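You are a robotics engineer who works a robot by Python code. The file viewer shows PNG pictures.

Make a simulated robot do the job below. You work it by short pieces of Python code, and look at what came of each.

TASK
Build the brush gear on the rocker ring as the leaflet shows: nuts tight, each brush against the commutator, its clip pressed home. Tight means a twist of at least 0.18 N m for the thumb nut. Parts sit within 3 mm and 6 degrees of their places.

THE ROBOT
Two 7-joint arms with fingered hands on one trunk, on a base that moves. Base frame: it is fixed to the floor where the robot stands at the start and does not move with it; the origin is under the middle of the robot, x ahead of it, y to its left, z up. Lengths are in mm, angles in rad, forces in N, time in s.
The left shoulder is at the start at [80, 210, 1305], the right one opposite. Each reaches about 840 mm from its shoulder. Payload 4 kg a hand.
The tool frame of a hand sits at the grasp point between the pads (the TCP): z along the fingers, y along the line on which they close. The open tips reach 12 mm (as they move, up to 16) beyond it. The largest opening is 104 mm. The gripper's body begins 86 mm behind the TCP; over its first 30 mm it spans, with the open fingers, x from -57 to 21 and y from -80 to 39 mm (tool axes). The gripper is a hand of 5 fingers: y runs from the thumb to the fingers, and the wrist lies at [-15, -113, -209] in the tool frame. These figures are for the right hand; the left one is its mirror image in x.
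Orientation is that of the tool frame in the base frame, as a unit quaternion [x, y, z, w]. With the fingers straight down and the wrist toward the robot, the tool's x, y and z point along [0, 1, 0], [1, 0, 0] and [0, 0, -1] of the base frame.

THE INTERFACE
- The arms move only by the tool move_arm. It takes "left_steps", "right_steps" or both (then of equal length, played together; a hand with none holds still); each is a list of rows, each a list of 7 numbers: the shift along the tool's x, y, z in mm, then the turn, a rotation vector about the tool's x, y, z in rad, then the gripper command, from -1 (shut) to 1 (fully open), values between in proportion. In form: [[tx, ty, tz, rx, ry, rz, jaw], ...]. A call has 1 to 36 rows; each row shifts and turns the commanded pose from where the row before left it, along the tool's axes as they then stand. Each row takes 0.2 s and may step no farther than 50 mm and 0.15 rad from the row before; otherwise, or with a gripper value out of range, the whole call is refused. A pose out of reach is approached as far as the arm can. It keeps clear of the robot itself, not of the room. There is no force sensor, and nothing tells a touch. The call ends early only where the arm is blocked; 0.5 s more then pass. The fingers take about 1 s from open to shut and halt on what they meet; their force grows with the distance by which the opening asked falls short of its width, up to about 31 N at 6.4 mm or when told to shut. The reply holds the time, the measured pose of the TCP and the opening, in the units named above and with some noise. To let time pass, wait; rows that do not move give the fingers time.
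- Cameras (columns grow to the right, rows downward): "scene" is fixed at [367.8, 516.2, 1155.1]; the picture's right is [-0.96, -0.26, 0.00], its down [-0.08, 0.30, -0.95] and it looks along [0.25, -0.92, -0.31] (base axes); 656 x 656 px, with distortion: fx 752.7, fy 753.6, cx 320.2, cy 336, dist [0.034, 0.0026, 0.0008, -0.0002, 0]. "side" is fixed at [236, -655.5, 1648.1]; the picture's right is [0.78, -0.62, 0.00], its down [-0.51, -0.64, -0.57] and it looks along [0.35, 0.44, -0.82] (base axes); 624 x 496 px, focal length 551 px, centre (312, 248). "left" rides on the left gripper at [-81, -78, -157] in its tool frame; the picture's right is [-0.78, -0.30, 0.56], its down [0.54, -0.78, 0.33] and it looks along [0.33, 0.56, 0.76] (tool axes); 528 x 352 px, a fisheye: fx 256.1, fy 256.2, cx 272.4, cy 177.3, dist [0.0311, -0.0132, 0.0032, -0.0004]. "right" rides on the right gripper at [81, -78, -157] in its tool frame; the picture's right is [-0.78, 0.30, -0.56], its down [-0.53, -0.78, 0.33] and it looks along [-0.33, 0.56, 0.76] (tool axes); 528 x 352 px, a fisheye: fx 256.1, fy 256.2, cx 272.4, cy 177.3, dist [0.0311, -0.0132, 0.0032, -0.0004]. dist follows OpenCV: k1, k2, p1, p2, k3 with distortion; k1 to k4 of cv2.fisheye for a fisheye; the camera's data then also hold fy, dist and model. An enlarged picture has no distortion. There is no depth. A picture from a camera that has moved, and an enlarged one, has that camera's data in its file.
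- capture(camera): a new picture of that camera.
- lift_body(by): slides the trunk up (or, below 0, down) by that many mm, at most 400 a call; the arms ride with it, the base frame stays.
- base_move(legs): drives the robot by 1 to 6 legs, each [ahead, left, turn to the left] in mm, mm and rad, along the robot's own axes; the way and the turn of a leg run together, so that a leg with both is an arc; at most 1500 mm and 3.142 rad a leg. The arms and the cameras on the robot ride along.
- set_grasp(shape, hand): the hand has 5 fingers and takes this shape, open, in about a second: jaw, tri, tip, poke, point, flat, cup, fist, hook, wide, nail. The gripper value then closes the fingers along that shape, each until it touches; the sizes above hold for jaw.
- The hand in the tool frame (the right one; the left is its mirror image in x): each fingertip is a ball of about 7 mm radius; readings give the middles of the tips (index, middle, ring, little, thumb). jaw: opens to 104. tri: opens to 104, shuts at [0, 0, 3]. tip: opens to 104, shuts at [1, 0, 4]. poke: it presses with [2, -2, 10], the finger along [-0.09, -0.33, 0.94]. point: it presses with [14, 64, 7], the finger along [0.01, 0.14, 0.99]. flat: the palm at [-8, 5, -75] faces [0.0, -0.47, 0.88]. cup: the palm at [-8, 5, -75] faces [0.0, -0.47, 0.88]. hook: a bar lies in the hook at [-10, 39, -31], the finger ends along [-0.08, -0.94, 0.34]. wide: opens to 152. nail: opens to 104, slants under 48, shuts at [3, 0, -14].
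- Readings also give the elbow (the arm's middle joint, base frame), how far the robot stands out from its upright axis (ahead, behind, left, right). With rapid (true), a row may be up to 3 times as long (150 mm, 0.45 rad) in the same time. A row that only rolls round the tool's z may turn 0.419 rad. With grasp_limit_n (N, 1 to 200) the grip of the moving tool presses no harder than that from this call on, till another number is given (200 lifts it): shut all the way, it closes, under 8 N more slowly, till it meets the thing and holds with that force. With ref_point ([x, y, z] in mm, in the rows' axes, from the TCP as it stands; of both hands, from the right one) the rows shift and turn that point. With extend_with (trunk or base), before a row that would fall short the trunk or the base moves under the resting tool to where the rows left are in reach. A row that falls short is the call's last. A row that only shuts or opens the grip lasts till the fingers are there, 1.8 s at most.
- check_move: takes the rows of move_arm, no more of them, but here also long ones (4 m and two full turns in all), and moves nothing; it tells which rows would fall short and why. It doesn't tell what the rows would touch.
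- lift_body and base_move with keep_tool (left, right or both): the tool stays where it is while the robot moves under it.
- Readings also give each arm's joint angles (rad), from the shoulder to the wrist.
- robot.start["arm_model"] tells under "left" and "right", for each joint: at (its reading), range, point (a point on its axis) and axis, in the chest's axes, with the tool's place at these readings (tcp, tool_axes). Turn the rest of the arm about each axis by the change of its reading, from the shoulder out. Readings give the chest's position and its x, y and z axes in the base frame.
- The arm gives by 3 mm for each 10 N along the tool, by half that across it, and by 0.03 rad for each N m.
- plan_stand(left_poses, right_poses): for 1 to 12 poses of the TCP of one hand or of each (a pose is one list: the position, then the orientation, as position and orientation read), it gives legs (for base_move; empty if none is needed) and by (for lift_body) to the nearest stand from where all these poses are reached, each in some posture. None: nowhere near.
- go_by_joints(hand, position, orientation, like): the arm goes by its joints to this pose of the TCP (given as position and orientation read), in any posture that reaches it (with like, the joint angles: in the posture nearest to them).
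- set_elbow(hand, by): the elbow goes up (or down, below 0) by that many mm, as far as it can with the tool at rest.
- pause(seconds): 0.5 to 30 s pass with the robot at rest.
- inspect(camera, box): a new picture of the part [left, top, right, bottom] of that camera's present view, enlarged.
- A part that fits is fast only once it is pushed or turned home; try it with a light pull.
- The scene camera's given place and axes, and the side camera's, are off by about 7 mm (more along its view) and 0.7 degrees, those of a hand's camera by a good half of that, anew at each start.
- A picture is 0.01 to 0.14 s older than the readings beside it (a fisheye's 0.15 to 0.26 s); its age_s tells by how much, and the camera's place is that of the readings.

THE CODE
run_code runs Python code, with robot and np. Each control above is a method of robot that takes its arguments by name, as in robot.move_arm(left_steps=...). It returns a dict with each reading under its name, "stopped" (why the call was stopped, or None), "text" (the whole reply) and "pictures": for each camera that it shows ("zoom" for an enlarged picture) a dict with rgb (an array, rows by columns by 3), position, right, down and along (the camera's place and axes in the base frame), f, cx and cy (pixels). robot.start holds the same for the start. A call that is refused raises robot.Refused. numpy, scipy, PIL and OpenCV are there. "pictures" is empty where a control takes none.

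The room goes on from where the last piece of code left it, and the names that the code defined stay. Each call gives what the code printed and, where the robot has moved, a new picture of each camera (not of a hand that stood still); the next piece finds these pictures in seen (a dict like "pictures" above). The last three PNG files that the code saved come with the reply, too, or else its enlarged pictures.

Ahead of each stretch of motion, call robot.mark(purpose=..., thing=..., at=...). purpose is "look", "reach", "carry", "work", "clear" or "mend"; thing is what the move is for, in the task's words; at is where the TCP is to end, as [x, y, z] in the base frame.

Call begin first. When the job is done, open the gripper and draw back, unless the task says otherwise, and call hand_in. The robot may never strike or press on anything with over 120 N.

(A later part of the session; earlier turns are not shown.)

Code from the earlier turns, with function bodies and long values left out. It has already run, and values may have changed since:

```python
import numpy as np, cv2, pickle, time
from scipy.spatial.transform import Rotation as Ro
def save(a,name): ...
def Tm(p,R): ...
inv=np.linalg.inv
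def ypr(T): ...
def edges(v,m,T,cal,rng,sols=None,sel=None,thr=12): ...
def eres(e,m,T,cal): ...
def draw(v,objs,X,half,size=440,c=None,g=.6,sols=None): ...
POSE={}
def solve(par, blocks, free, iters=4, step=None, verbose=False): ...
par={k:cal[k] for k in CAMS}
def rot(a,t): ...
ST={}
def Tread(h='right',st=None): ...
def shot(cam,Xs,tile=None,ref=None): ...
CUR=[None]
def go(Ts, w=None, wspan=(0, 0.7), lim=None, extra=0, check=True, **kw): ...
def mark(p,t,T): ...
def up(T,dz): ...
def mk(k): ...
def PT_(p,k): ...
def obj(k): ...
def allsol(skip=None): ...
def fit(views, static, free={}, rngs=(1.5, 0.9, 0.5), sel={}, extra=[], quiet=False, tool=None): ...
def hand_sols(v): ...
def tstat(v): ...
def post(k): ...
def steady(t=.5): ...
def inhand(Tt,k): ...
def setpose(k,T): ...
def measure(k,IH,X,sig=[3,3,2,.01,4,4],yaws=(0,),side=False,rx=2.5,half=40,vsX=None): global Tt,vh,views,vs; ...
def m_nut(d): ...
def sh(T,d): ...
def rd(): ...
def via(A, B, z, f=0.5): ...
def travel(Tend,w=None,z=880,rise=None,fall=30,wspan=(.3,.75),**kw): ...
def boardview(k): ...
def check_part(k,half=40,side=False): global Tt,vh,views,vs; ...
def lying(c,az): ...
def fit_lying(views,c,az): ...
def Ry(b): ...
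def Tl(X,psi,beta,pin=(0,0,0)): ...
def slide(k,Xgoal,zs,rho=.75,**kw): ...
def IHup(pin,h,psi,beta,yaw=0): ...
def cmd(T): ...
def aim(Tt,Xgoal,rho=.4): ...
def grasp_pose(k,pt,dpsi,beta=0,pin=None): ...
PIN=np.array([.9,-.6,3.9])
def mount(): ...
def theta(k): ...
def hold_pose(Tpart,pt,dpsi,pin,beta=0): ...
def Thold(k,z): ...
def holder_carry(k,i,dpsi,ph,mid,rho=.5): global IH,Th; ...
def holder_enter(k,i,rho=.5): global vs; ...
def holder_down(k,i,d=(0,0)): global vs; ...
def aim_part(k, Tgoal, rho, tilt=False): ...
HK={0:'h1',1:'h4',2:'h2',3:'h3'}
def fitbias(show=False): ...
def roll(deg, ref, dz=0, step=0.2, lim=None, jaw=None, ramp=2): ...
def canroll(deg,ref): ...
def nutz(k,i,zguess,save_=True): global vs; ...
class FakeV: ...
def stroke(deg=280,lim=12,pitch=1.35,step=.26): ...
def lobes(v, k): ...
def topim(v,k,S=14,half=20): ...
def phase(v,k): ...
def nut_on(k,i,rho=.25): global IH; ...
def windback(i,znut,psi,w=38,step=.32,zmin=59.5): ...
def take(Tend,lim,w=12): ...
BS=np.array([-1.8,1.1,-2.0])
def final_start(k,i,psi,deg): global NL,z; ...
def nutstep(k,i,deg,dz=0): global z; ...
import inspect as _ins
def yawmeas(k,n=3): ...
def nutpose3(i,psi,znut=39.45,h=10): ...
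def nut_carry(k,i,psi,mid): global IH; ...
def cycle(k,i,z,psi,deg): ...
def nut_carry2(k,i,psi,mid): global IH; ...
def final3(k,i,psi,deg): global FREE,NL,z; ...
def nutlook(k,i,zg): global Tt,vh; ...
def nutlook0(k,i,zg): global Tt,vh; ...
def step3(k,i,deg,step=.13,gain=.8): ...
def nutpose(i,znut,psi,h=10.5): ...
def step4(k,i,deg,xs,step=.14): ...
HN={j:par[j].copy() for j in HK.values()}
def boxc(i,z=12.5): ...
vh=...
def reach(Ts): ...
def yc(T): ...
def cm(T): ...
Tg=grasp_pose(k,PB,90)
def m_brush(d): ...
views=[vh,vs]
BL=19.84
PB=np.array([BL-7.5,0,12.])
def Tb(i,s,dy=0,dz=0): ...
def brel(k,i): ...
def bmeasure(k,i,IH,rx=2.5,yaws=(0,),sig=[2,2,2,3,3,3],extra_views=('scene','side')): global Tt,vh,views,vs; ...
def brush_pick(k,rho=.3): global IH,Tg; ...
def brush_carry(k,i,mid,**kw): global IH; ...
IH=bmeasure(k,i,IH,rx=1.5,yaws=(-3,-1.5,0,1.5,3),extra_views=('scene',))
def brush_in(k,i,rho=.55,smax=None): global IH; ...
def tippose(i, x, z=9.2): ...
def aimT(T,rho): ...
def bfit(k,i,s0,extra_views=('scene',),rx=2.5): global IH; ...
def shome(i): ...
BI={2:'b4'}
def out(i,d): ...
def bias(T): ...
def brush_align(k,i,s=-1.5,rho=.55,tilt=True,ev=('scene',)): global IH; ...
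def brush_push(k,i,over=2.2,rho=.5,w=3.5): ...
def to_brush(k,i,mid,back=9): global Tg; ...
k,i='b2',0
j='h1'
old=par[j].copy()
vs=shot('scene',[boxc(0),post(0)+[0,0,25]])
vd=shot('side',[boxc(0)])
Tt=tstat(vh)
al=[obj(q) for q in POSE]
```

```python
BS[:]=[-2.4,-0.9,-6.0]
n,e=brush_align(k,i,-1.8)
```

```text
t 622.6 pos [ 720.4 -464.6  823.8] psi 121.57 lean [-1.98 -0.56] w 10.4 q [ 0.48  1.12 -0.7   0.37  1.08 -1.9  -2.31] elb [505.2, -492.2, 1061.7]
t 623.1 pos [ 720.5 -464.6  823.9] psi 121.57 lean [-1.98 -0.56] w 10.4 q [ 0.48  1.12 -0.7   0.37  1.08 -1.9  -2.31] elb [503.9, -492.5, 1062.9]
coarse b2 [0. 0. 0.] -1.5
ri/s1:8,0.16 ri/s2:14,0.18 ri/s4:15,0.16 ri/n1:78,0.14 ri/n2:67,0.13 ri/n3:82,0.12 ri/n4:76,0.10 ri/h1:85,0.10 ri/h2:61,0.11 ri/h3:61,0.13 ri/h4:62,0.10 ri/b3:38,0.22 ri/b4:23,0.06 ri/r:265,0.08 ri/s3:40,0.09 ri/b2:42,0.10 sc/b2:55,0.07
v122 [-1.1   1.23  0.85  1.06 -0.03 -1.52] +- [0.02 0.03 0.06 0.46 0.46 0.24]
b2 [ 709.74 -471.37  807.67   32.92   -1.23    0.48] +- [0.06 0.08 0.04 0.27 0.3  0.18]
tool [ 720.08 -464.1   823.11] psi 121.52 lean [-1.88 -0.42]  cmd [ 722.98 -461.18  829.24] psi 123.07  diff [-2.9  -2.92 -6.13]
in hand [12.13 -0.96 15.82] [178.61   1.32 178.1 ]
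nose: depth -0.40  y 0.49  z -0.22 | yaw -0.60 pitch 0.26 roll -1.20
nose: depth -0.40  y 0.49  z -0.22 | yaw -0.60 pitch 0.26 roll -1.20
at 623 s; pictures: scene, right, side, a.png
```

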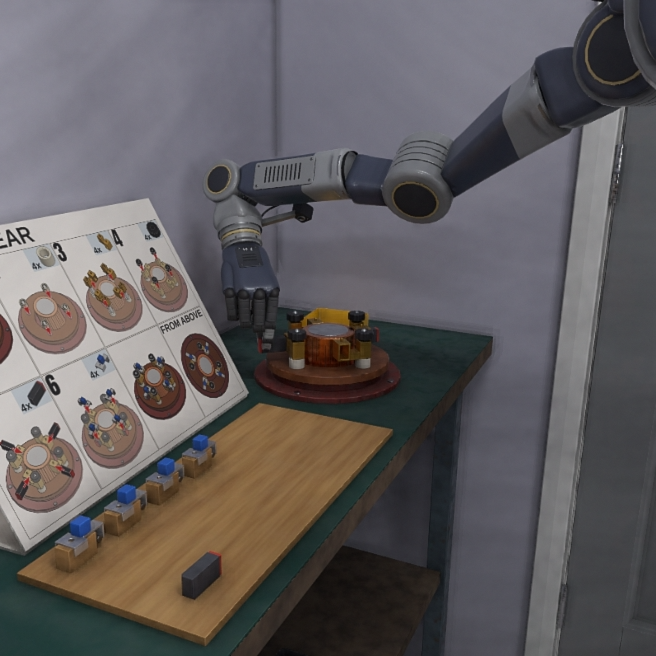

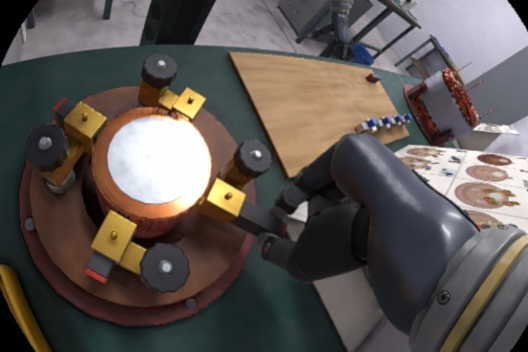

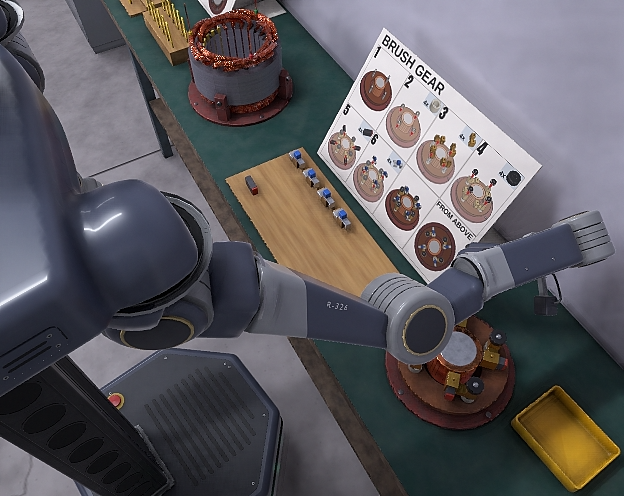

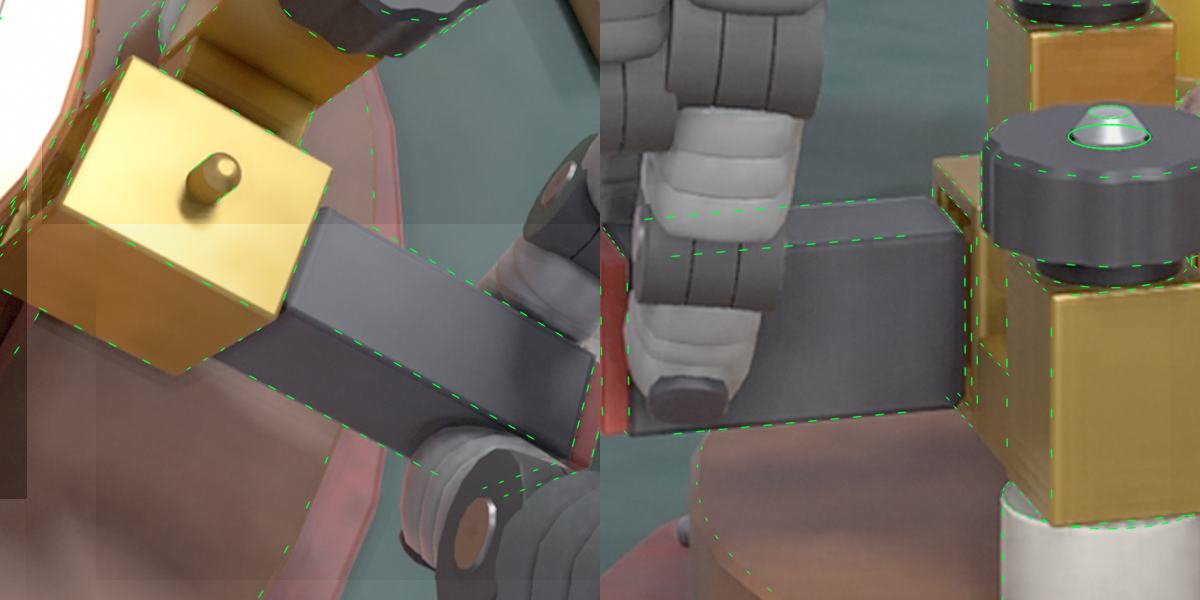

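```python
def brush_in(k,i,rho=.55,smax=None):
    global IH
    s=smax or (7.82+IH[0,3]+BL-.9-23.8); s0=-brel(k,i)[0][0]
    go([aim_part(k,Tb(i,max(-.7,s0+.3)),rho),aim_part(k,Tb(i,3),rho),aim_part(k,Tb(i,s),rho)],vmax=3,acc=1.5,blend=.5,v_start=1,v_end=1); steady(); rd()
    IH=bmeasure(k,i,IH,rx=3,extra_views=('scene',)); print(s,ST['right_fingertips'])
BS[:]=[-2.8,-1.6,-6.0]
brush_in(k,i,rho=.65)
n,e=brel(k,i); assert -n[0]>13.5 and abs(n[1])<1 and abs(n[2])<1.2
brush_push(k,i,over=3.4,w=2.)
```

```text
nose: depth -0.40  y 0.49  z -0.22 | yaw -0.60 pitch 0.26 roll -1.20
t 624.8 pos [ 707.7 -474.3  823.3] psi 121.92 lean [-2.05 -0.35] w 10.4 q [ 0.54  1.08 -0.71  0.46  1.07 -1.94 -2.3 ] elb [493.4, -498.2, 1051.0]
t 625.3 pos [ 707.9 -474.   823.4] psi 122.03 lean [-2.05 -0.35] w 10.4 q [ 0.53  1.08 -0.71  0.46  1.07 -1.94 -2.3 ] elb [490.2, -498.8, 1050.8]
   read-cmd [-2.24 -4.09 -6.16] [ 0.38 -0.03 -1.64]
coarse b2 [0. 0. 0.] 0
ri/s1:12,0.16 ri/s2:22,0.14 ri/s4:14,0.14 ri/n1:78,0.11 ri/n2:80,0.15 ri/n3:82,0.12 ri/n4:80,0.10 ri/h1:74,0.12 ri/h2:63,0.08 ri/h3:61,0.10 ri/h4:59,0.06 ri/b3:38,0.25 ri/b4:25,0.11 ri/r:265,0.09 ri/s3:42,0.06 ri/b2:28,0.09 sc/b2:36,0.05
v123 [ 1.11 -0.48  1.21 -1.22  0.28 -2.06] +- [0.02 0.02 0.05 0.44 0.48 0.24]
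b2 [ 697.39 -479.74  808.05   33.46   -1.51    0.79] +- [0.09 0.11 0.07 0.39 0.37 0.27]
tool [ 707.76 -472.51  823.43] psi 122.05 lean [-1.96 -0.46]  cmd [ 710.14 -469.91  829.56] psi 123.67  diff [-2.38 -2.61 -6.13]
in hand [12.1  -0.8  15.79] [178.61   1.1  177.8 ]
nose: depth 14.46  y 0.19  z 0.21 | yaw -0.07 pitch 0.57 roll -1.48
15.086809190427989 [[1.3, 10.5, 3.9], [-8.3, -2.3, -58.4], [-25.2, -4.4, -66.3], [-36.9, -6.5, -70.8], [0.7, -11.5, 2.0]]
nose: depth 14.46  y 0.19  z 0.21 | yaw -0.07 pitch 0.57 roll -1.48
nose: depth 14.46  y 0.19  z 0.21 | yaw -0.07 pitch 0.57 roll -1.48
t 630.2 pos [ 708.4 -471.1  820. ] psi 123.59 lean [-2.15 -0.41] w 0.0 q [ 0.52  1.09 -0.71  0.43  1.06 -1.93 -2.33] elb [495.0, -497.3, 1053.9]
t 630.7 pos [ 708.5 -470.9  819.7] psi 123.48 lean [-2.12 -0.52] w 0.0 q [ 0.52  1.09 -0.71  0.43  1.06 -1.93 -2.33] elb [495.3, -497.6, 1051.1]
   read-cmd [-1.72 -1.34 -7.15] [ 0.26  0.06 -1.66]
[[1.8, 2.3, 4.4], [-8.5, -3.2, -57.4], [-24.7, -5.0, -63.5], [-37.1, -6.2, -68.9], [-2.2, -7.2, 2.8]]
coarse b2 [-2.5 -1.  -1. ] 0
ri/s1:6,0.14 ri/s2:10,0.08 ri/s4:12,0.11 ri/n1:27,0.19 ri/n2:35,0.15 ri/n3:37,0.09 ri/n4:30,0.12 ri/h1:29,0.10 ri/h2:44,0.12 ri/h3:44,0.09 ri/h4:37,0.08 ri/b3:44,0.12 ri/b4:14,0.24 ri/r:127,0.11 ri/s3:22,0.12 ri/b2:22,0.07 sc/b2:9,0.23
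v124 [ 0.53  1.53 -0.2   4.9   5.13  2.71] +- [0.03 0.04 0.08 0.72 0.76 0.43]
b2 [ 686.36 -485.22  804.92   34.64    0.26   -0.27] +- [0.17 0.37 0.3  1.08 0.73 0.8 ]
tool [ 708.94 -469.52  818.74] psi 123.71 lean [-2.44 -0.18]  cmd [ 710.22 -469.56  826.85] psi 125.14  diff [-1.29  0.04 -8.11]
in hand [26.96 -0.83 14.82] [179.06   2.38 179.02]
nose: depth 26.85  y 1.00  z -3.33 | yaw 1.12 pitch -0.49 roll 0.28
home depth 25.524527868092264
push back 2.7 mm
at 631 s; pictures: scene, right, side, a.png
```

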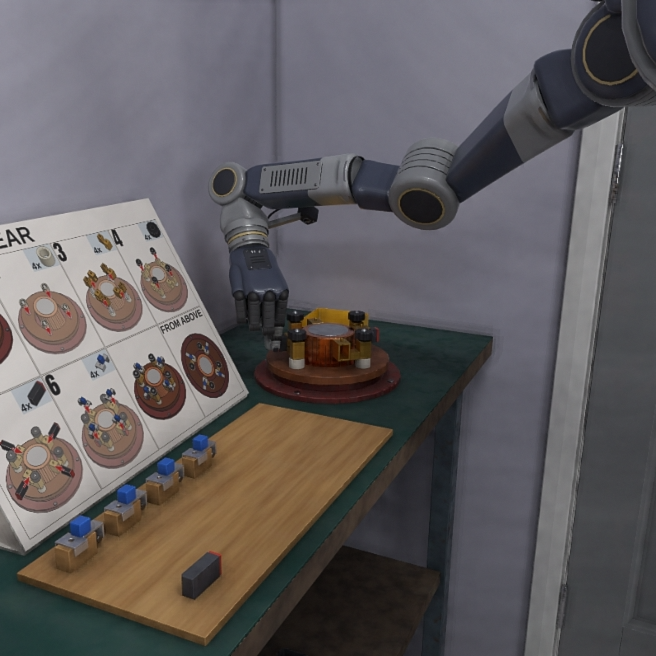

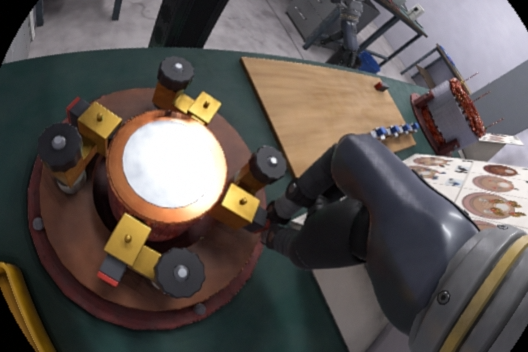

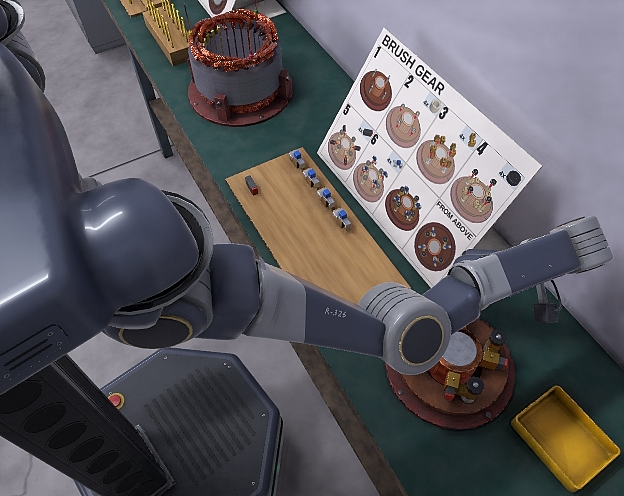

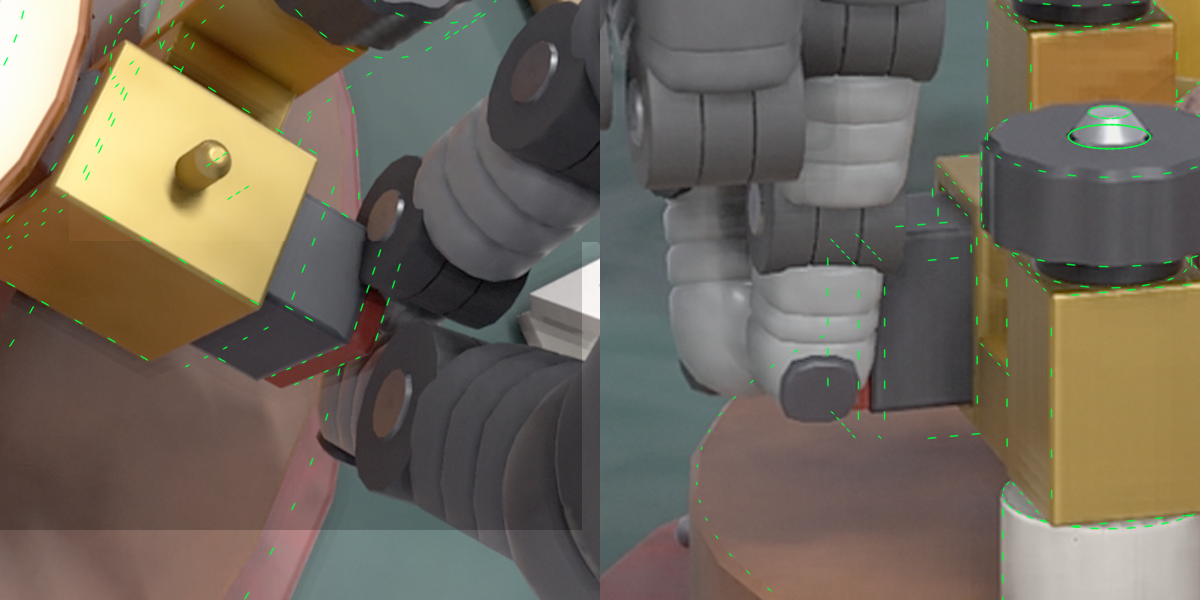

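```python
def register(v,st):
    best=None
    for d in ([0,0,0],[2.5,0,0],[-2.5,0,0],[0,2.5,0],[0,-2.5,0]):
        par[v.key][:]=0; par[v.key][:3]=d
        fit([v],st,{},rngs=(2.5,1.5,.8),quiet=True)
        n=0
        for j in st:
            m,T=obj(j)
            if (v.pose(par)[1]@(T[:3,3]-v.p0))[2]<40: continue
            e=edges(v,m,T,par,.5,allsol(j)+hand_sols(v))
            if e is not None and len(e['idx']): n+=(np.abs(eres(e,m,T,par))<.2).sum()
        if best is None or n>best[0]: best=(n,par[v.key].copy())
        if n>750: break
    par[v.key][:]=best[1]; fit([v],st,{},rngs=(.6,),quiet=True); print('registered',best[0])
src_=_ins.getsource(bmeasure).replace("fit([vh],st,{},rngs=(2.5,1.2,.6),quiet=True); Tt=Ttool(vh)","register(vh,st); Tt=Ttool(vh)").replace("setpose(k,Tt@IH);","setpose(k,Tt@IH if Tabs is None else Tabs);").replace("extra_views=('scene','side')):","extra_views=('scene','side'),Tabs=None):")
exec(src_)
def bfit(k,i,s0,extra_views=('scene',),rx=2.):
    global IH
    IH=bmeasure(k,i,inv(Tread())@Tb(i,s0),rx=rx,extra_views=extra_views,sig=[2,2,1,1.5,1.5,1.5],Tabs=Tb(i,s0,0,-.3)); print('home depth',shome(i))
bfit(k,i,shome(i)); print('push back %.1f mm'%((Tt[:3,3]-CUR[0][:3,3]-bias(CUR[0]))@PT_(par,HK[i])[:3,0]))
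```

```text
registered 720
coarse b2 [-0.5  0.   0. ] 0
ri/s1:10,0.18 ri/s2:16,0.10 ri/s4:14,0.21 ri/n1:79,0.11 ri/n2:78,0.12 ri/n3:84,0.11 ri/n4:75,0.11 ri/h1:73,0.12 ri/h2:63,0.10 ri/h3:61,0.11 ri/h4:65,0.08 ri/b3:39,0.26 ri/b4:21,0.07 ri/r:261,0.09 ri/s3:42,0.06 ri/b2:32,0.10 sc/b2:5,0.02
v125 [ 2.62  2.63  0.62  1.43 -3.24 -0.06] +- [0.02 0.02 0.05 0.45 0.47 0.24]
b2 [ 688.17 -485.59  807.84   34.19   -0.2    -0.73] +- [0.12 0.22 0.12 0.48 0.61 0.48]
tool [ 711.03 -468.43  819.56] psi 123.55 lean [-1.96 -0.37]  cmd [ 710.22 -469.56  826.85] psi 125.14  diff [ 0.81  1.14 -7.29]
in hand [28.15 -1.83 12.6 ] [179.35   2.56 179.01]
nose: depth 25.65  y -0.08  z -0.56 | yaw 0.67 pitch -0.95 roll -0.17
home depth 25.524527868092264
push back 5.1 mm
at 631 s; pictures: a.png
```

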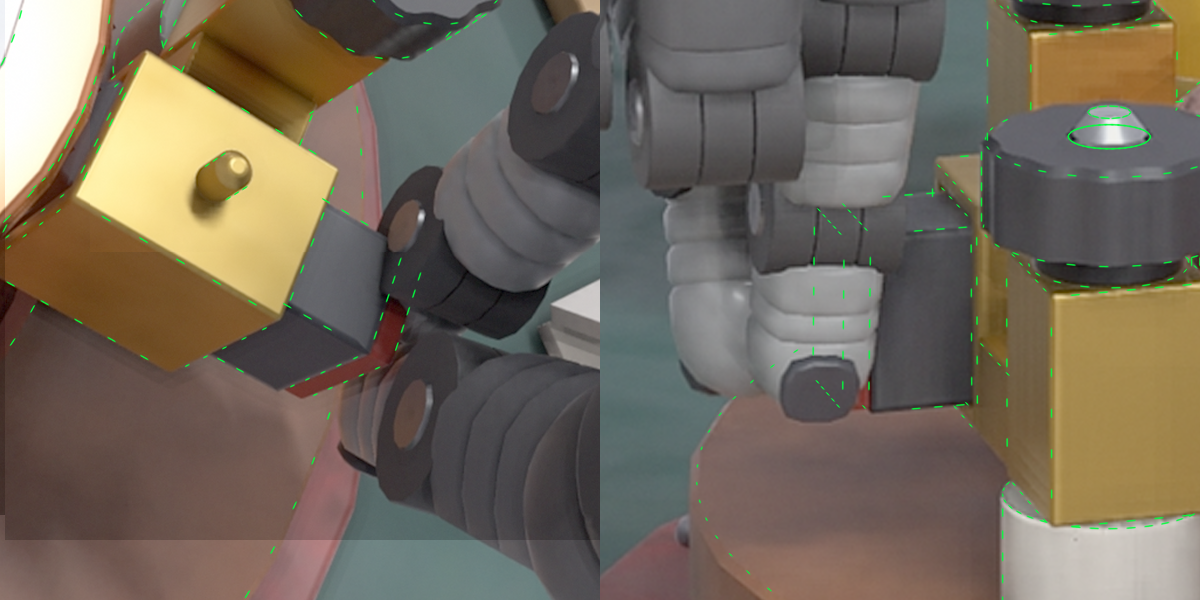

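```python
BI[0]='b2'
BS[:]=[-3.6,-1.0,-6.0]
to_brush('b1',0,[Tl([660,-310,897],68,0,PIN)],back=11)
```

```text
t 636.3 pos [604.1   1.  809.2] psi -12.09 lean [-0.14  0.18] w 27.9 q [-0.52  0.67 -0.89  1.26 -0.14 -1.67  1.49] elb [437.2, -282.2, 962.6]
t 636.8 pos [604.1   0.9 809.2] psi -12.09 lean [-0.14  0.18] w 27.9 q [-0.52  0.67 -0.89  1.26 -0.14 -1.67  1.49] elb [437.2, -282.2, 962.6]
ri/n4:9,0.06 ri/c1:101,0.06 ri/c2:13,0.06 ri/r:9,0.11 ri/b1:68,0.03 sc/b1:77,0.03
v126 [-0.69  0.07  0.34 -0.   -1.43  0.41] +- [0.08 0.07 0.18 0.59 1.27 0.49]
b1 [ 602.95   13.98  767.75 -101.83] +- [0.06 0.1  0.08 0.15]
tool [604.66   0.16 810.05] psi -12.05 lean [-0.16  0.21]  cmd [594.27   0.85 813.7 ] psi -10.27  diff [10.39 -0.69 -3.65]
   read-cmd [ 9.83  0.05 -4.5 ] [ 0.18  0.15 -1.82]
moved [ 0.04 -0.02 -0.05  0.05]
at 637 s; pictures: scene, right, side, a.png
```

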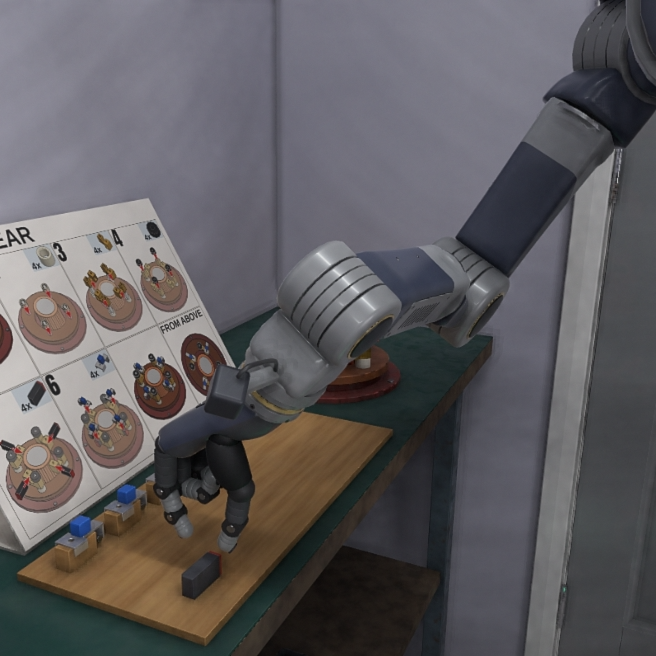

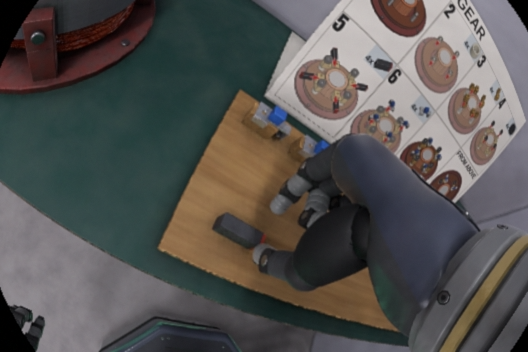

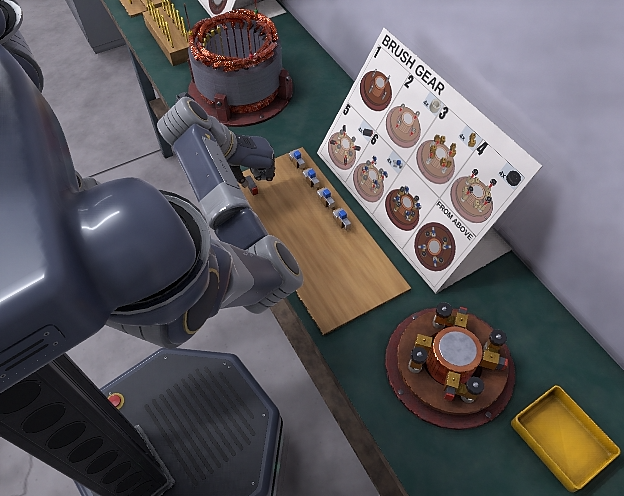

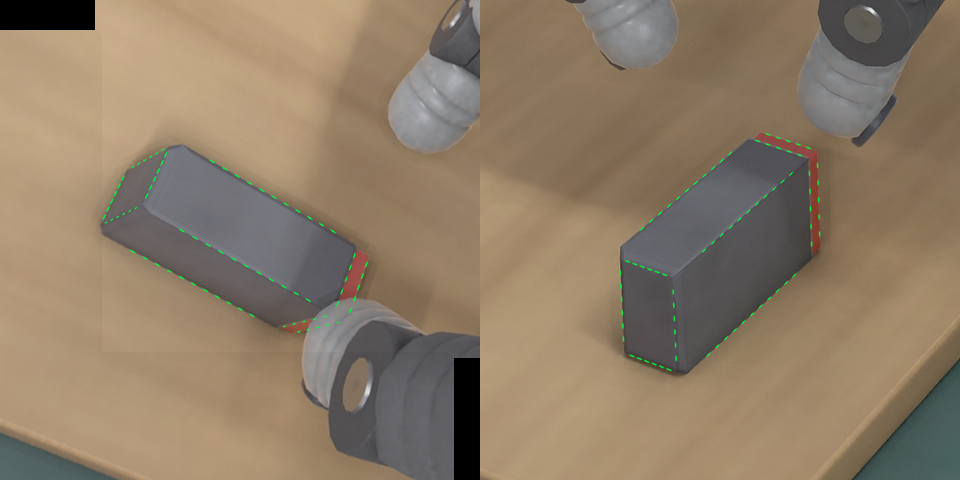

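```python
k,i='b1',1
mid=Tl([590,-250,897],-85,0,PIN)
T=cm(hold_pose(Tb(i,-14),PB,90,PIN)); t=reach([up(CUR[0],60),cm(mid),up(T,62),T,cm(hold_pose(Tb(i,16),PB,90,PIN))]); print(t); assert t.startswith('every')
def bias(T):
    X=T[:3,3]; return BS+np.array([.026*(X[1]+460),-.02*(X[0]-669),0])
BS[:]=[-3.2,-1.2,-5.6]
brush_pick(k,.55)
brush_carry(k,i,[mid])
```

```text
every row is in reach
t 637.9 pos [599.9   2.7 781.8] psi -11.61 lean [-0.32  0.03] w 27.6 q [-0.53  0.64 -0.9   1.2  -0.15 -1.61  1.52] elb [431.6, -284.6, 960.4]
   read-cmd [ 8.74  1.55 -6.38] [ 0.03  0.32 -1.56]
t 639.2 pos [599.9   2.9 782.3] psi -11.61 lean [-0.32  0.03] w 9.4 q [-0.53  0.64 -0.9   1.2  -0.15 -1.61  1.52] elb [431.6, -284.6, 960.4]
tips [[1.9, 10.8, 4.3], [-10.3, -3.3, -49.9], [-24.8, -7.3, -58.1], [-36.1, -7.9, -63.8], [-0.1, -13.2, 3.4]]
t 644.7 pos [ 577.1 -432.7  824.3] psi -145.28 lean [-0.36  0.06] w 9.5 q [-0.81  1.04  1.62  1.45 -1.67 -1.67  1.86] elb [438.6, -155.7, 1052.5]
t 645.2 pos [ 577.4 -433.   824.1] psi -145.28 lean [-0.36  0.06] w 9.5 q [-0.81  1.04  1.62  1.45 -1.67 -1.66  1.85] elb [440.0, -152.6, 1055.7]
   read-cmd [-3.08  1.78 -5.6 ] [-0.06  0.28 -1.36]
registered 800
coarse b1 [ 0.  -1.5  1.5] -3
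ri/s1:43,0.12 ri/s2:16,0.24 ri/s4:12,0.23 ri/n1:76,0.14 ri/n2:81,0.08 ri/n3:76,0.09 ri/n4:79,0.14 ri/h1:63,0.09 ri/h2:60,0.08 ri/h3:70,0.12 ri/h4:88,0.10 ri/b2:41,0.16 ri/b3:26,0.05 ri/b4:15,0.05 ri/r:270,0.09 ri/s3:12,0.10 ri/b1:67,0.06 sc/b1:55,0.07 si/b1:16,0.12
v127 [-0.19  1.11  0.85 -0.92  1.45 -2.81] +- [0.03 0.02 0.06 0.42 0.41 0.22]
b1 [ 586.42 -443.62  811.05  122.05   -1.3     0.09] +- [0.07 0.06 0.06 0.17 0.27 0.17]
tool [ 578.08 -431.77  825.36] psi -145.34 lean [-0.35  0.17]  cmd [ 580.48 -434.78  829.7 ] psi -143.93  diff [-2.4   3.01 -4.34]
in hand [14.58 -0.16 14.22] [-177.39   -0.42  178.49]
nose: depth -7.66  y 0.07  z 2.96 | yaw -2.42 pitch 0.23 roll -1.31
at 645 s; pictures: scene, right, side, a.png
```

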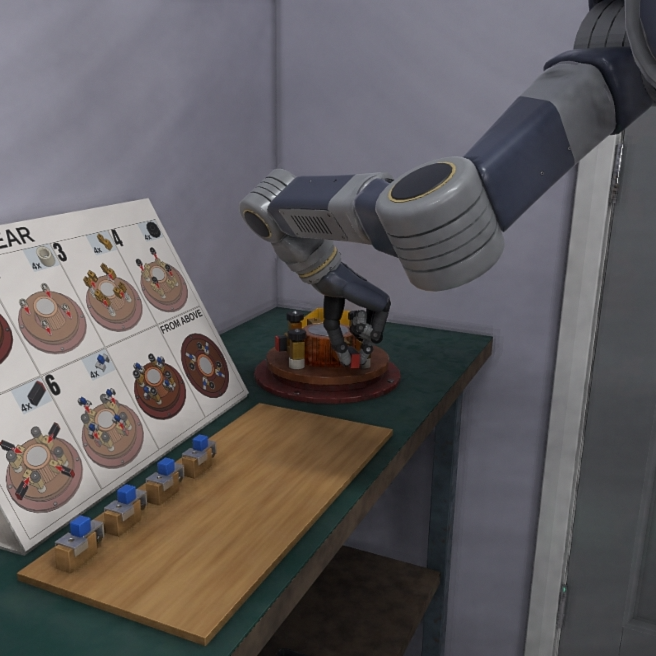

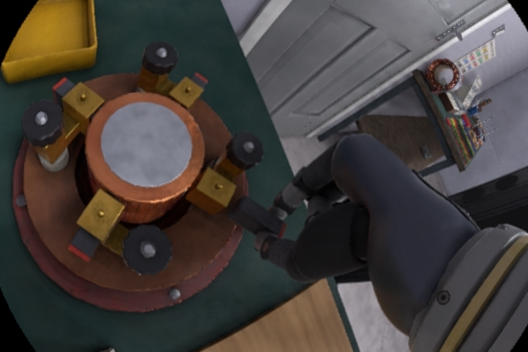

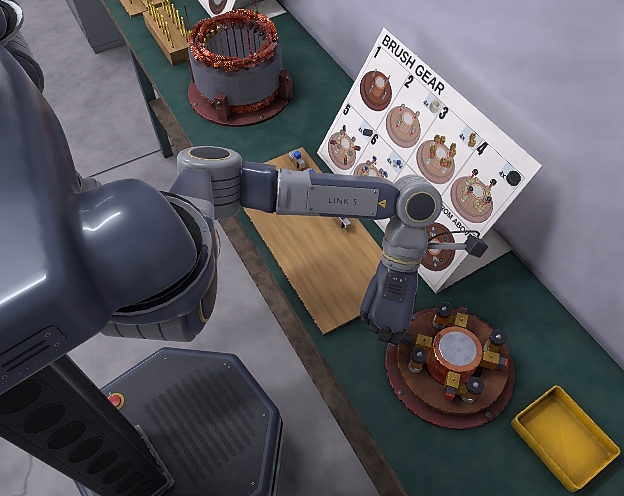

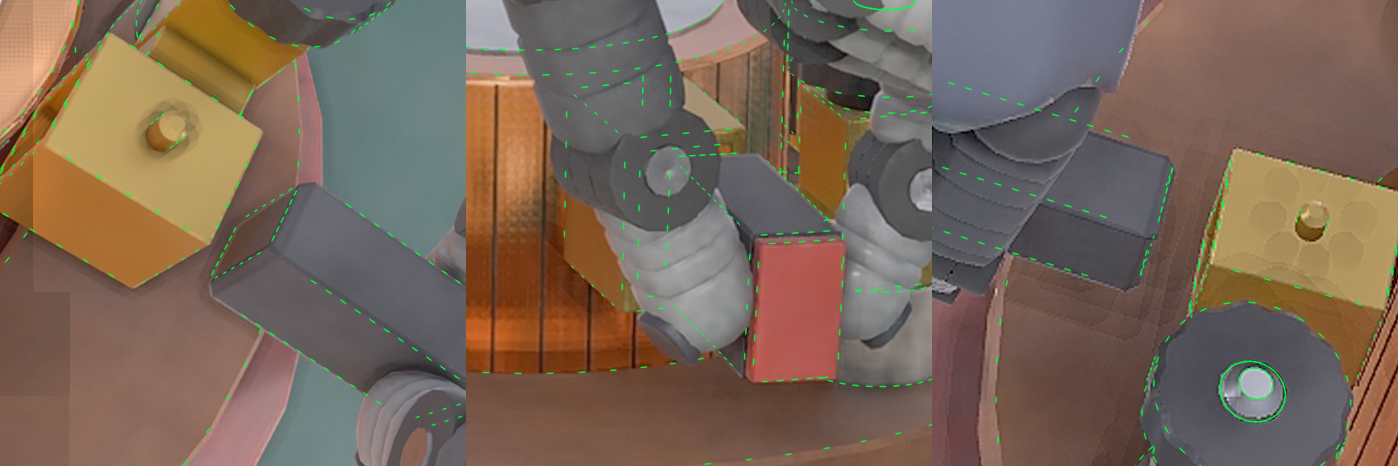

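```python
BS[:]=[-3.2,-0.3,-5.4]
n,e=brush_align(k,i,-1.8,ev=('scene','side'))
```

```text
t 646.1 pos [ 581.5 -439.7  820.3] psi -142.97 lean [-1.54 -0.26] w 9.4 q [-0.8   1.02  1.61  1.43 -1.68 -1.65  1.83] elb [445.3, -159.6, 1051.1]
t 646.6 pos [ 581.6 -439.6  820.4] psi -142.97 lean [-1.54 -0.26] w 9.2 q [-0.8   1.03  1.61  1.43 -1.68 -1.65  1.83] elb [445.3, -159.6, 1051.1]
registered 793
coarse b1 [ 0.   1.  -0.5] 1.5
ri/s1:43,0.14 ri/s2:18,0.16 ri/s4:15,0.13 ri/n1:76,0.15 ri/n2:78,0.08 ri/n3:74,0.06 ri/n4:75,0.10 ri/h1:63,0.11 ri/h2:59,0.10 ri/h3:71,0.11 ri/h4:88,0.10 ri/b2:41,0.12 ri/b3:24,0.05 ri/b4:16,0.05 ri/r:269,0.08 ri/s3:10,0.11 ri/b1:54,0.10 sc/b1:48,0.10
v128 [ 0.4   0.38 -0.31  1.85  0.36 -2.45] +- [0.02 0.02 0.05 0.43 0.4  0.23]
b1 [ 588.83 -448.51  806.2   126.22   -0.43   -0.93] +- [0.13 0.11 0.09 0.27 0.27 0.34]
tool [ 580.4  -438.05  821.25] psi -143.05 lean [-1.5  -0.14]  cmd [ 582.84 -439.65  827.35] psi -141.50  diff [-2.44  1.6  -6.1 ]
in hand [13.64 -0.79 14.85] [-179.29    0.15  178.28]
nose: depth -2.06  y -0.75  z -2.23 | yaw 1.74 pitch -0.79 roll -0.42
nose: depth -2.06  y -0.75  z -2.23 | yaw 1.74 pitch -0.79 roll -0.42
at 647 s; pictures: scene, right, side, a.png
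```

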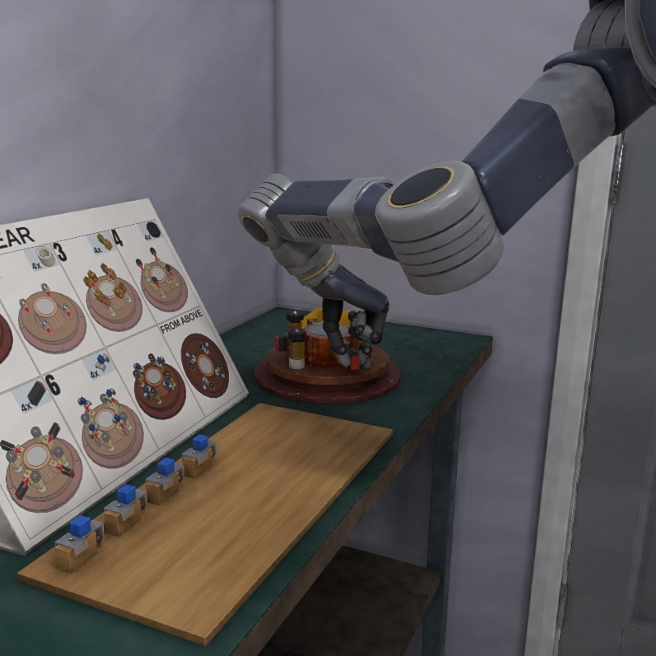

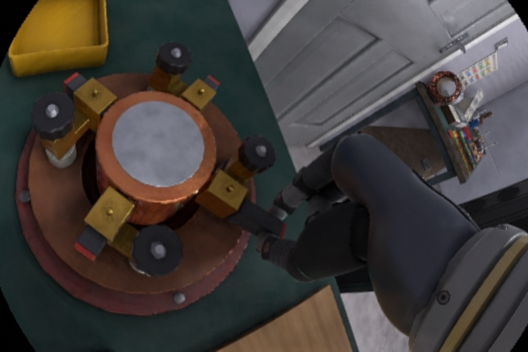

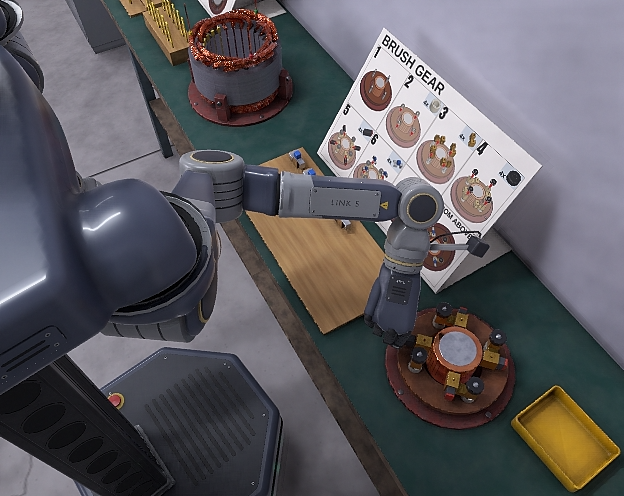

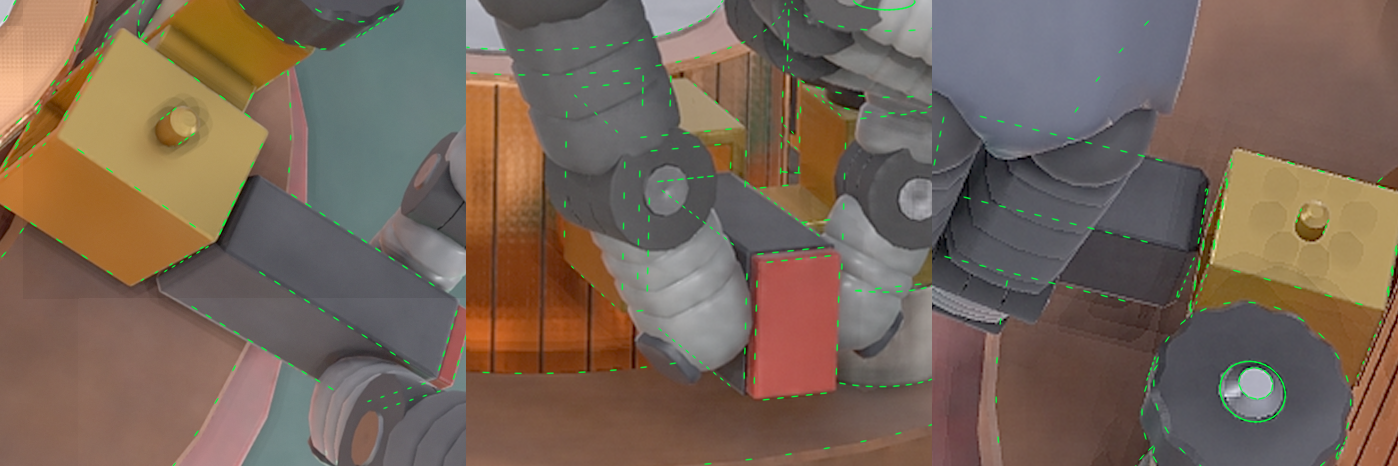

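```python
def multifit(k,i,T0,views,n=8,sig=[2,2,2,3,3,3],seed=0,spread=(.9,.9,.9,1.5,1.,1.)):
    rs=np.random.RandomState(seed); res=[]; hs=hand_sols(views[0]); m=mk(k)
    for t in range(n):
        setpose(k,T0)
        if t: par[k]+=rs.randn(6)*spread
        for rng in(1.5,1.,.6,.4):
            B=[]
            for v in views:
                e=edges(v,m,PT_(par,k),par,rng,allsol(k)+hs)
                if e is not None and len(e['idx'])>2: B.append((lambda p,e=e,sg=max(.15,rng/3.5):eres(e,m,PT_(p,k),p)/sg,[k],1.))
            p0=par[k].copy(); solve(par,B+[(lambda p:(p[k]-p0)/sig,[k],None)],[k],2)
        sc=[float(np.exp(-.5*b[0](par)**2).sum()) for b in B]; res.append((sum(sc),par[k].copy(),np.round(sc)))
    res.sort(key=lambda r:-r[0])
    for r in res[:4]: print(round(r[0]),r[1],r[2])
    par[k]=res[0][1].copy()
IHp=Tm([14.58,-.16,14.22],Ro.from_euler('ZYX',[-177.39,-.42,178.49],degrees=True).as_matrix())
multifit(k,i,Tt@IHp,views); brel(k,i); IH=inhand(Tt,k); print(IH[:3,3],ypr(IH))
al=[obj(j) for j in POSE]; X=par[k][:3]+[0,0,10]
save(np.hstack([draw(v,al,X,28,520,g=.45) for v in views]),'a.png')
```

```text
73 [ 589.17 -448.78  806.51  126.9    -0.36    0.01] [41. 32.]
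72 [ 589.11 -448.68  806.45  126.4    -1.29   -0.33] [38. 31.  3.]
69 [ 589.22 -448.16  806.31  125.3    -1.36   -1.68] [36. 34.]
67 [ 589.2  -448.54  806.46  125.57   -0.91   -0.32] [38. 29.]
nose: depth -1.82  y -1.12  z -1.60 | yaw 2.42 pitch 0.15 roll -0.35
[14.05 -0.89 14.53] [-179.95   -0.79  178.36]
at 647 s; pictures: a.png
```

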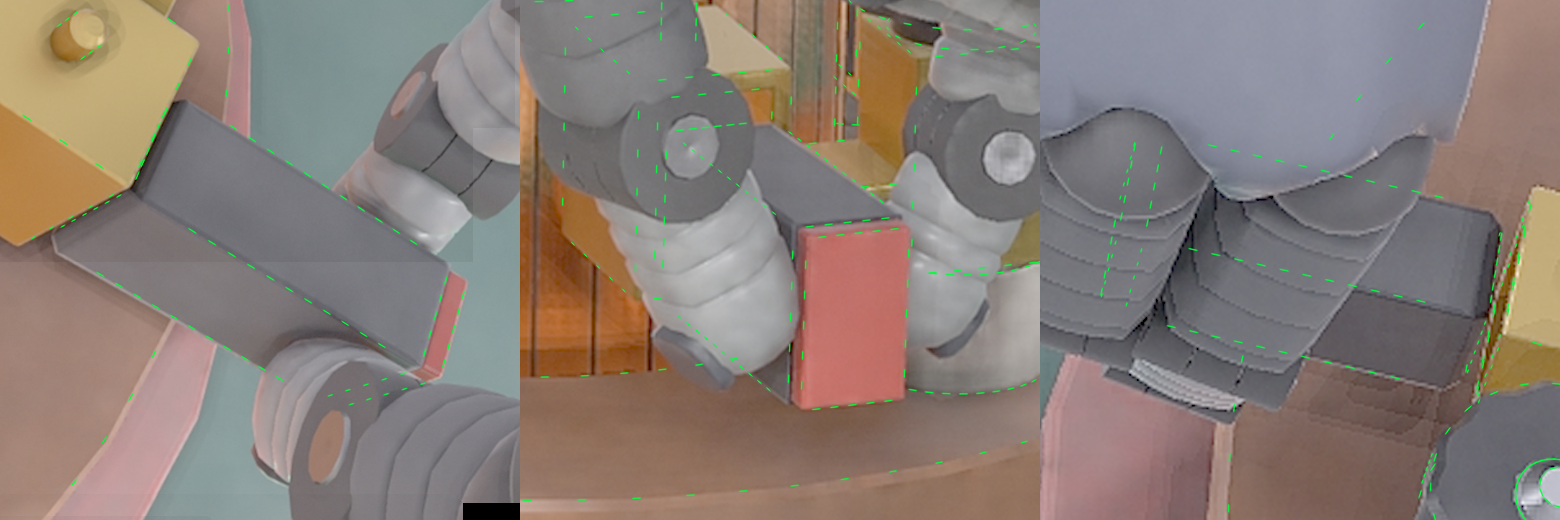

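```python
go([aim_part(k,Tb(i,-1.2),.55,tilt=False)],vmax=4,acc=3); steady()
IH0=IH.copy(); IH=bmeasure(k,i,IH,rx=1.,yaws=(-1.5,0,1.5)); multifit(k,i,Tt@IH0,views,n=6); n,e=brel(k,i); IH=inhand(Tt,k)
al=[obj(j) for j in POSE]; X=par[k][:3]+[0,0,10]
save(np.hstack([draw(v,al,X,28,520,g=.45) for v in views]),'a.png')
```

```text
t 647.0 pos [ 579.9 -439.8  820.8] psi -145.68 lean [-1.6  -0.32] w 9.2 q [-0.77  1.03  1.61  1.41 -1.68 -1.67  1.86] elb [446.2, -161.4, 1052.7]
t 647.5 pos [ 579.6 -439.9  821.2] psi -145.68 lean [-1.6  -0.32] w 9.2 q [-0.78  1.03  1.6   1.41 -1.68 -1.67  1.86] elb [446.2, -161.4, 1052.7]
registered 774
coarse b1 [0.  0.5 0. ] 1.5
ri/s1:43,0.08 ri/s2:19,0.15 ri/s4:12,0.17 ri/n1:77,0.19 ri/n2:77,0.09 ri/n3:74,0.07 ri/n4:83,0.14 ri/h1:65,0.10 ri/h2:58,0.07 ri/h3:70,0.11 ri/h4:88,0.10 ri/b2:40,0.16 ri/b3:25,0.08 ri/b4:15,0.10 ri/r:264,0.07 ri/s3:14,0.12 ri/b1:49,0.06 sc/b1:51,0.12 si/b1:6,0.08
v129 [ 0.59  0.56 -0.15  0.69  0.24 -0.61] +- [0.02 0.02 0.05 0.43 0.41 0.23]
b1 [ 589.06 -449.91  807.95  125.9    -0.43    0.86] +- [0.09 0.07 0.07 0.24 0.28 0.22]
tool [ 580.45 -438.84  822.44] psi -145.62 lean [-1.56 -0.12]  cmd [ 583.43 -439.9   828.68] psi -143.92  diff [-2.99  1.06 -6.24]
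in hand [14.2  -1.2  14.27] [178.5   -1.69 178.23]
nose: depth -1.09  y -0.03  z 0.14 | yaw 1.43 pitch 1.01 roll -0.42
83 [ 589.37 -450.17  808.19  125.98   -0.22    1.68] [40. 38.  5.]
81 [ 589.21 -449.94  807.99  125.66   -0.74    0.99] [39. 37.  5.]
81 [ 589.02 -449.89  807.9   125.33   -0.4    -0.2 ] [36. 41.  4.]
75 [ 588.99 -450.76  806.78  124.64   -0.96   -1.35] [27. 38. 11.]
nose: depth -0.86  y -0.19  z 0.67 | yaw 1.51 pitch 1.82 roll -0.21
at 648 s; pictures: scene, side, a.png
```

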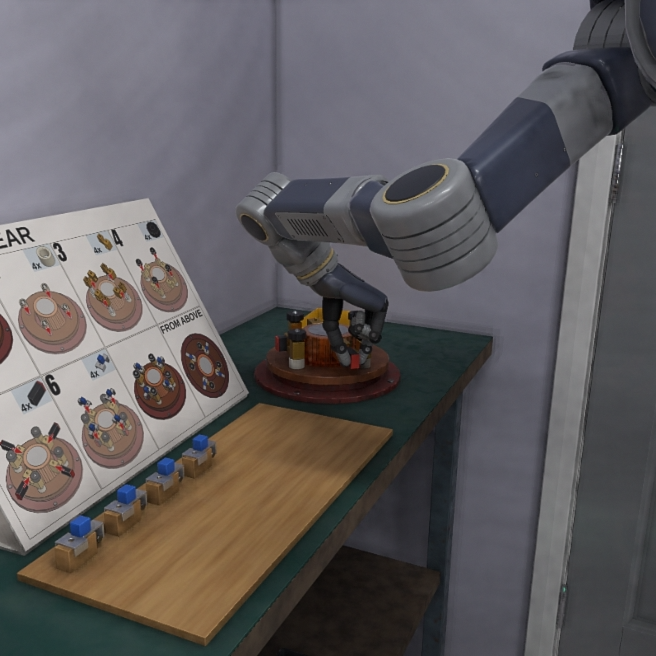

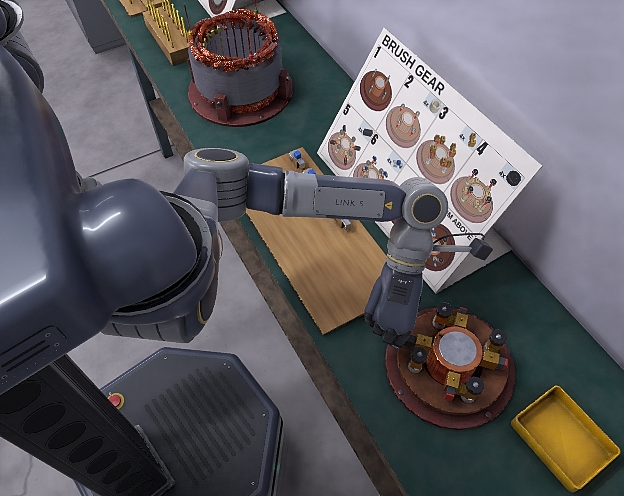

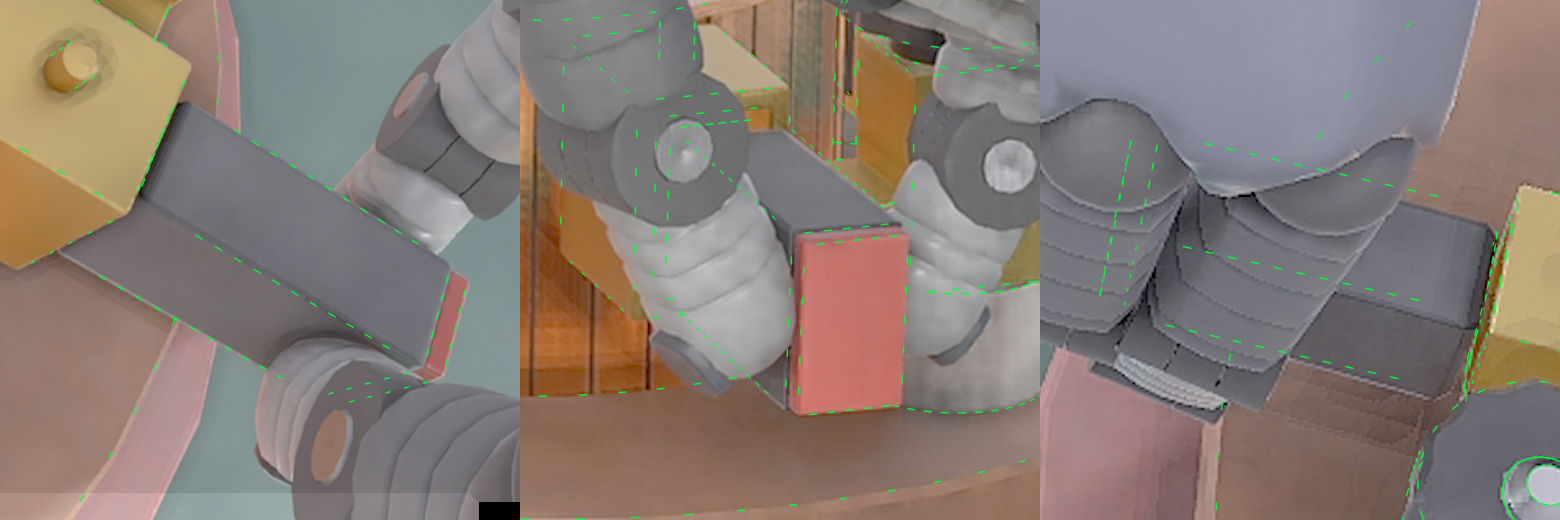

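```python
setpose(k,Tb(i,-1.,0,0)); par[k][:]=par[k]; T_=Tb(i,-1.)@Tm([-BL,0,0],np.eye(3))@Tm([0,.4,-.3],rot([0,0,1],np.radians(.8)))@Tm([BL,0,0],np.eye(3)); setpose(k,T_); brel(k,i); IH=inhand(Tt,k); print(IH[:3,3])
BS[:]=[-3.3,-0.5,-6.0]
brush_in(k,i,rho=.65)
```

```text
nose: depth -1.00  y 0.40  z -0.30 | yaw 0.80 pitch 0.00 roll -0.00
[14.11 -0.91 14.37]
nose: depth -1.00  y 0.40  z -0.30 | yaw 0.80 pitch 0.00 roll -0.00
t 650.0 pos [ 591.4 -453.9  820.4] psi -146.35 lean [-1.6  -0.31] w 9.2 q [-0.7   1.04  1.58  1.35 -1.68 -1.67  1.87] elb [461.4, -175.2, 1050.1]
t 650.5 pos [ 591.4 -453.9  820.4] psi -146.35 lean [-1.7  -0.26] w 9.2 q [-0.7   1.04  1.58  1.35 -1.68 -1.67  1.87] elb [461.4, -175.2, 1050.1]
   read-cmd [-3.03  0.4  -8.45] [ 0.06  0.38 -1.64]
registered 767
coarse b1 [0.  0.5 0.5] 0
ri/s1:43,0.14 ri/s2:14,0.10 ri/s4:13,0.11 ri/n1:73,0.18 ri/n2:79,0.13 ri/n3:74,0.06 ri/n4:73,0.11 ri/h1:66,0.09 ri/h2:53,0.10 ri/h3:68,0.11 ri/h4:78,0.06 ri/b2:43,0.10 ri/b3:35,0.07 ri/b4:11,0.10 ri/r:269,0.09 ri/s3:20,0.10 ri/b1:28,0.05 sc/b1:44,0.09
v130 [ 0.73  1.06  0.82  0.77 -1.37 -1.26] +- [0.02 0.02 0.05 0.47 0.42 0.23]
b1 [ 599.2  -464.84  807.55  123.68    0.75    1.82] +- [0.22 0.15 0.19 0.53 0.32 0.65]
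tool [ 591.16 -453.51  821.37] psi -146.36 lean [-1.59 -0.27]  cmd [ 594.43 -454.3   828.85] psi -144.72  diff [-3.26  0.78 -7.48]
in hand [14.04 -0.77 13.65] [179.99  -2.48 179.28]
nose: depth 16.78  y 0.62  z 0.11 | yaw -0.78 pitch 1.96 roll 0.75
17.072490491498872 [[1.9, 10.8, 4.3], [-8.4, -2.1, -58.6], [-25.4, -3.8, -66.4], [-36.9, -6.0, -69.1], [0.4, -12.2, 2.2]]
at 650 s; pictures: scene, right, side, a.png
```

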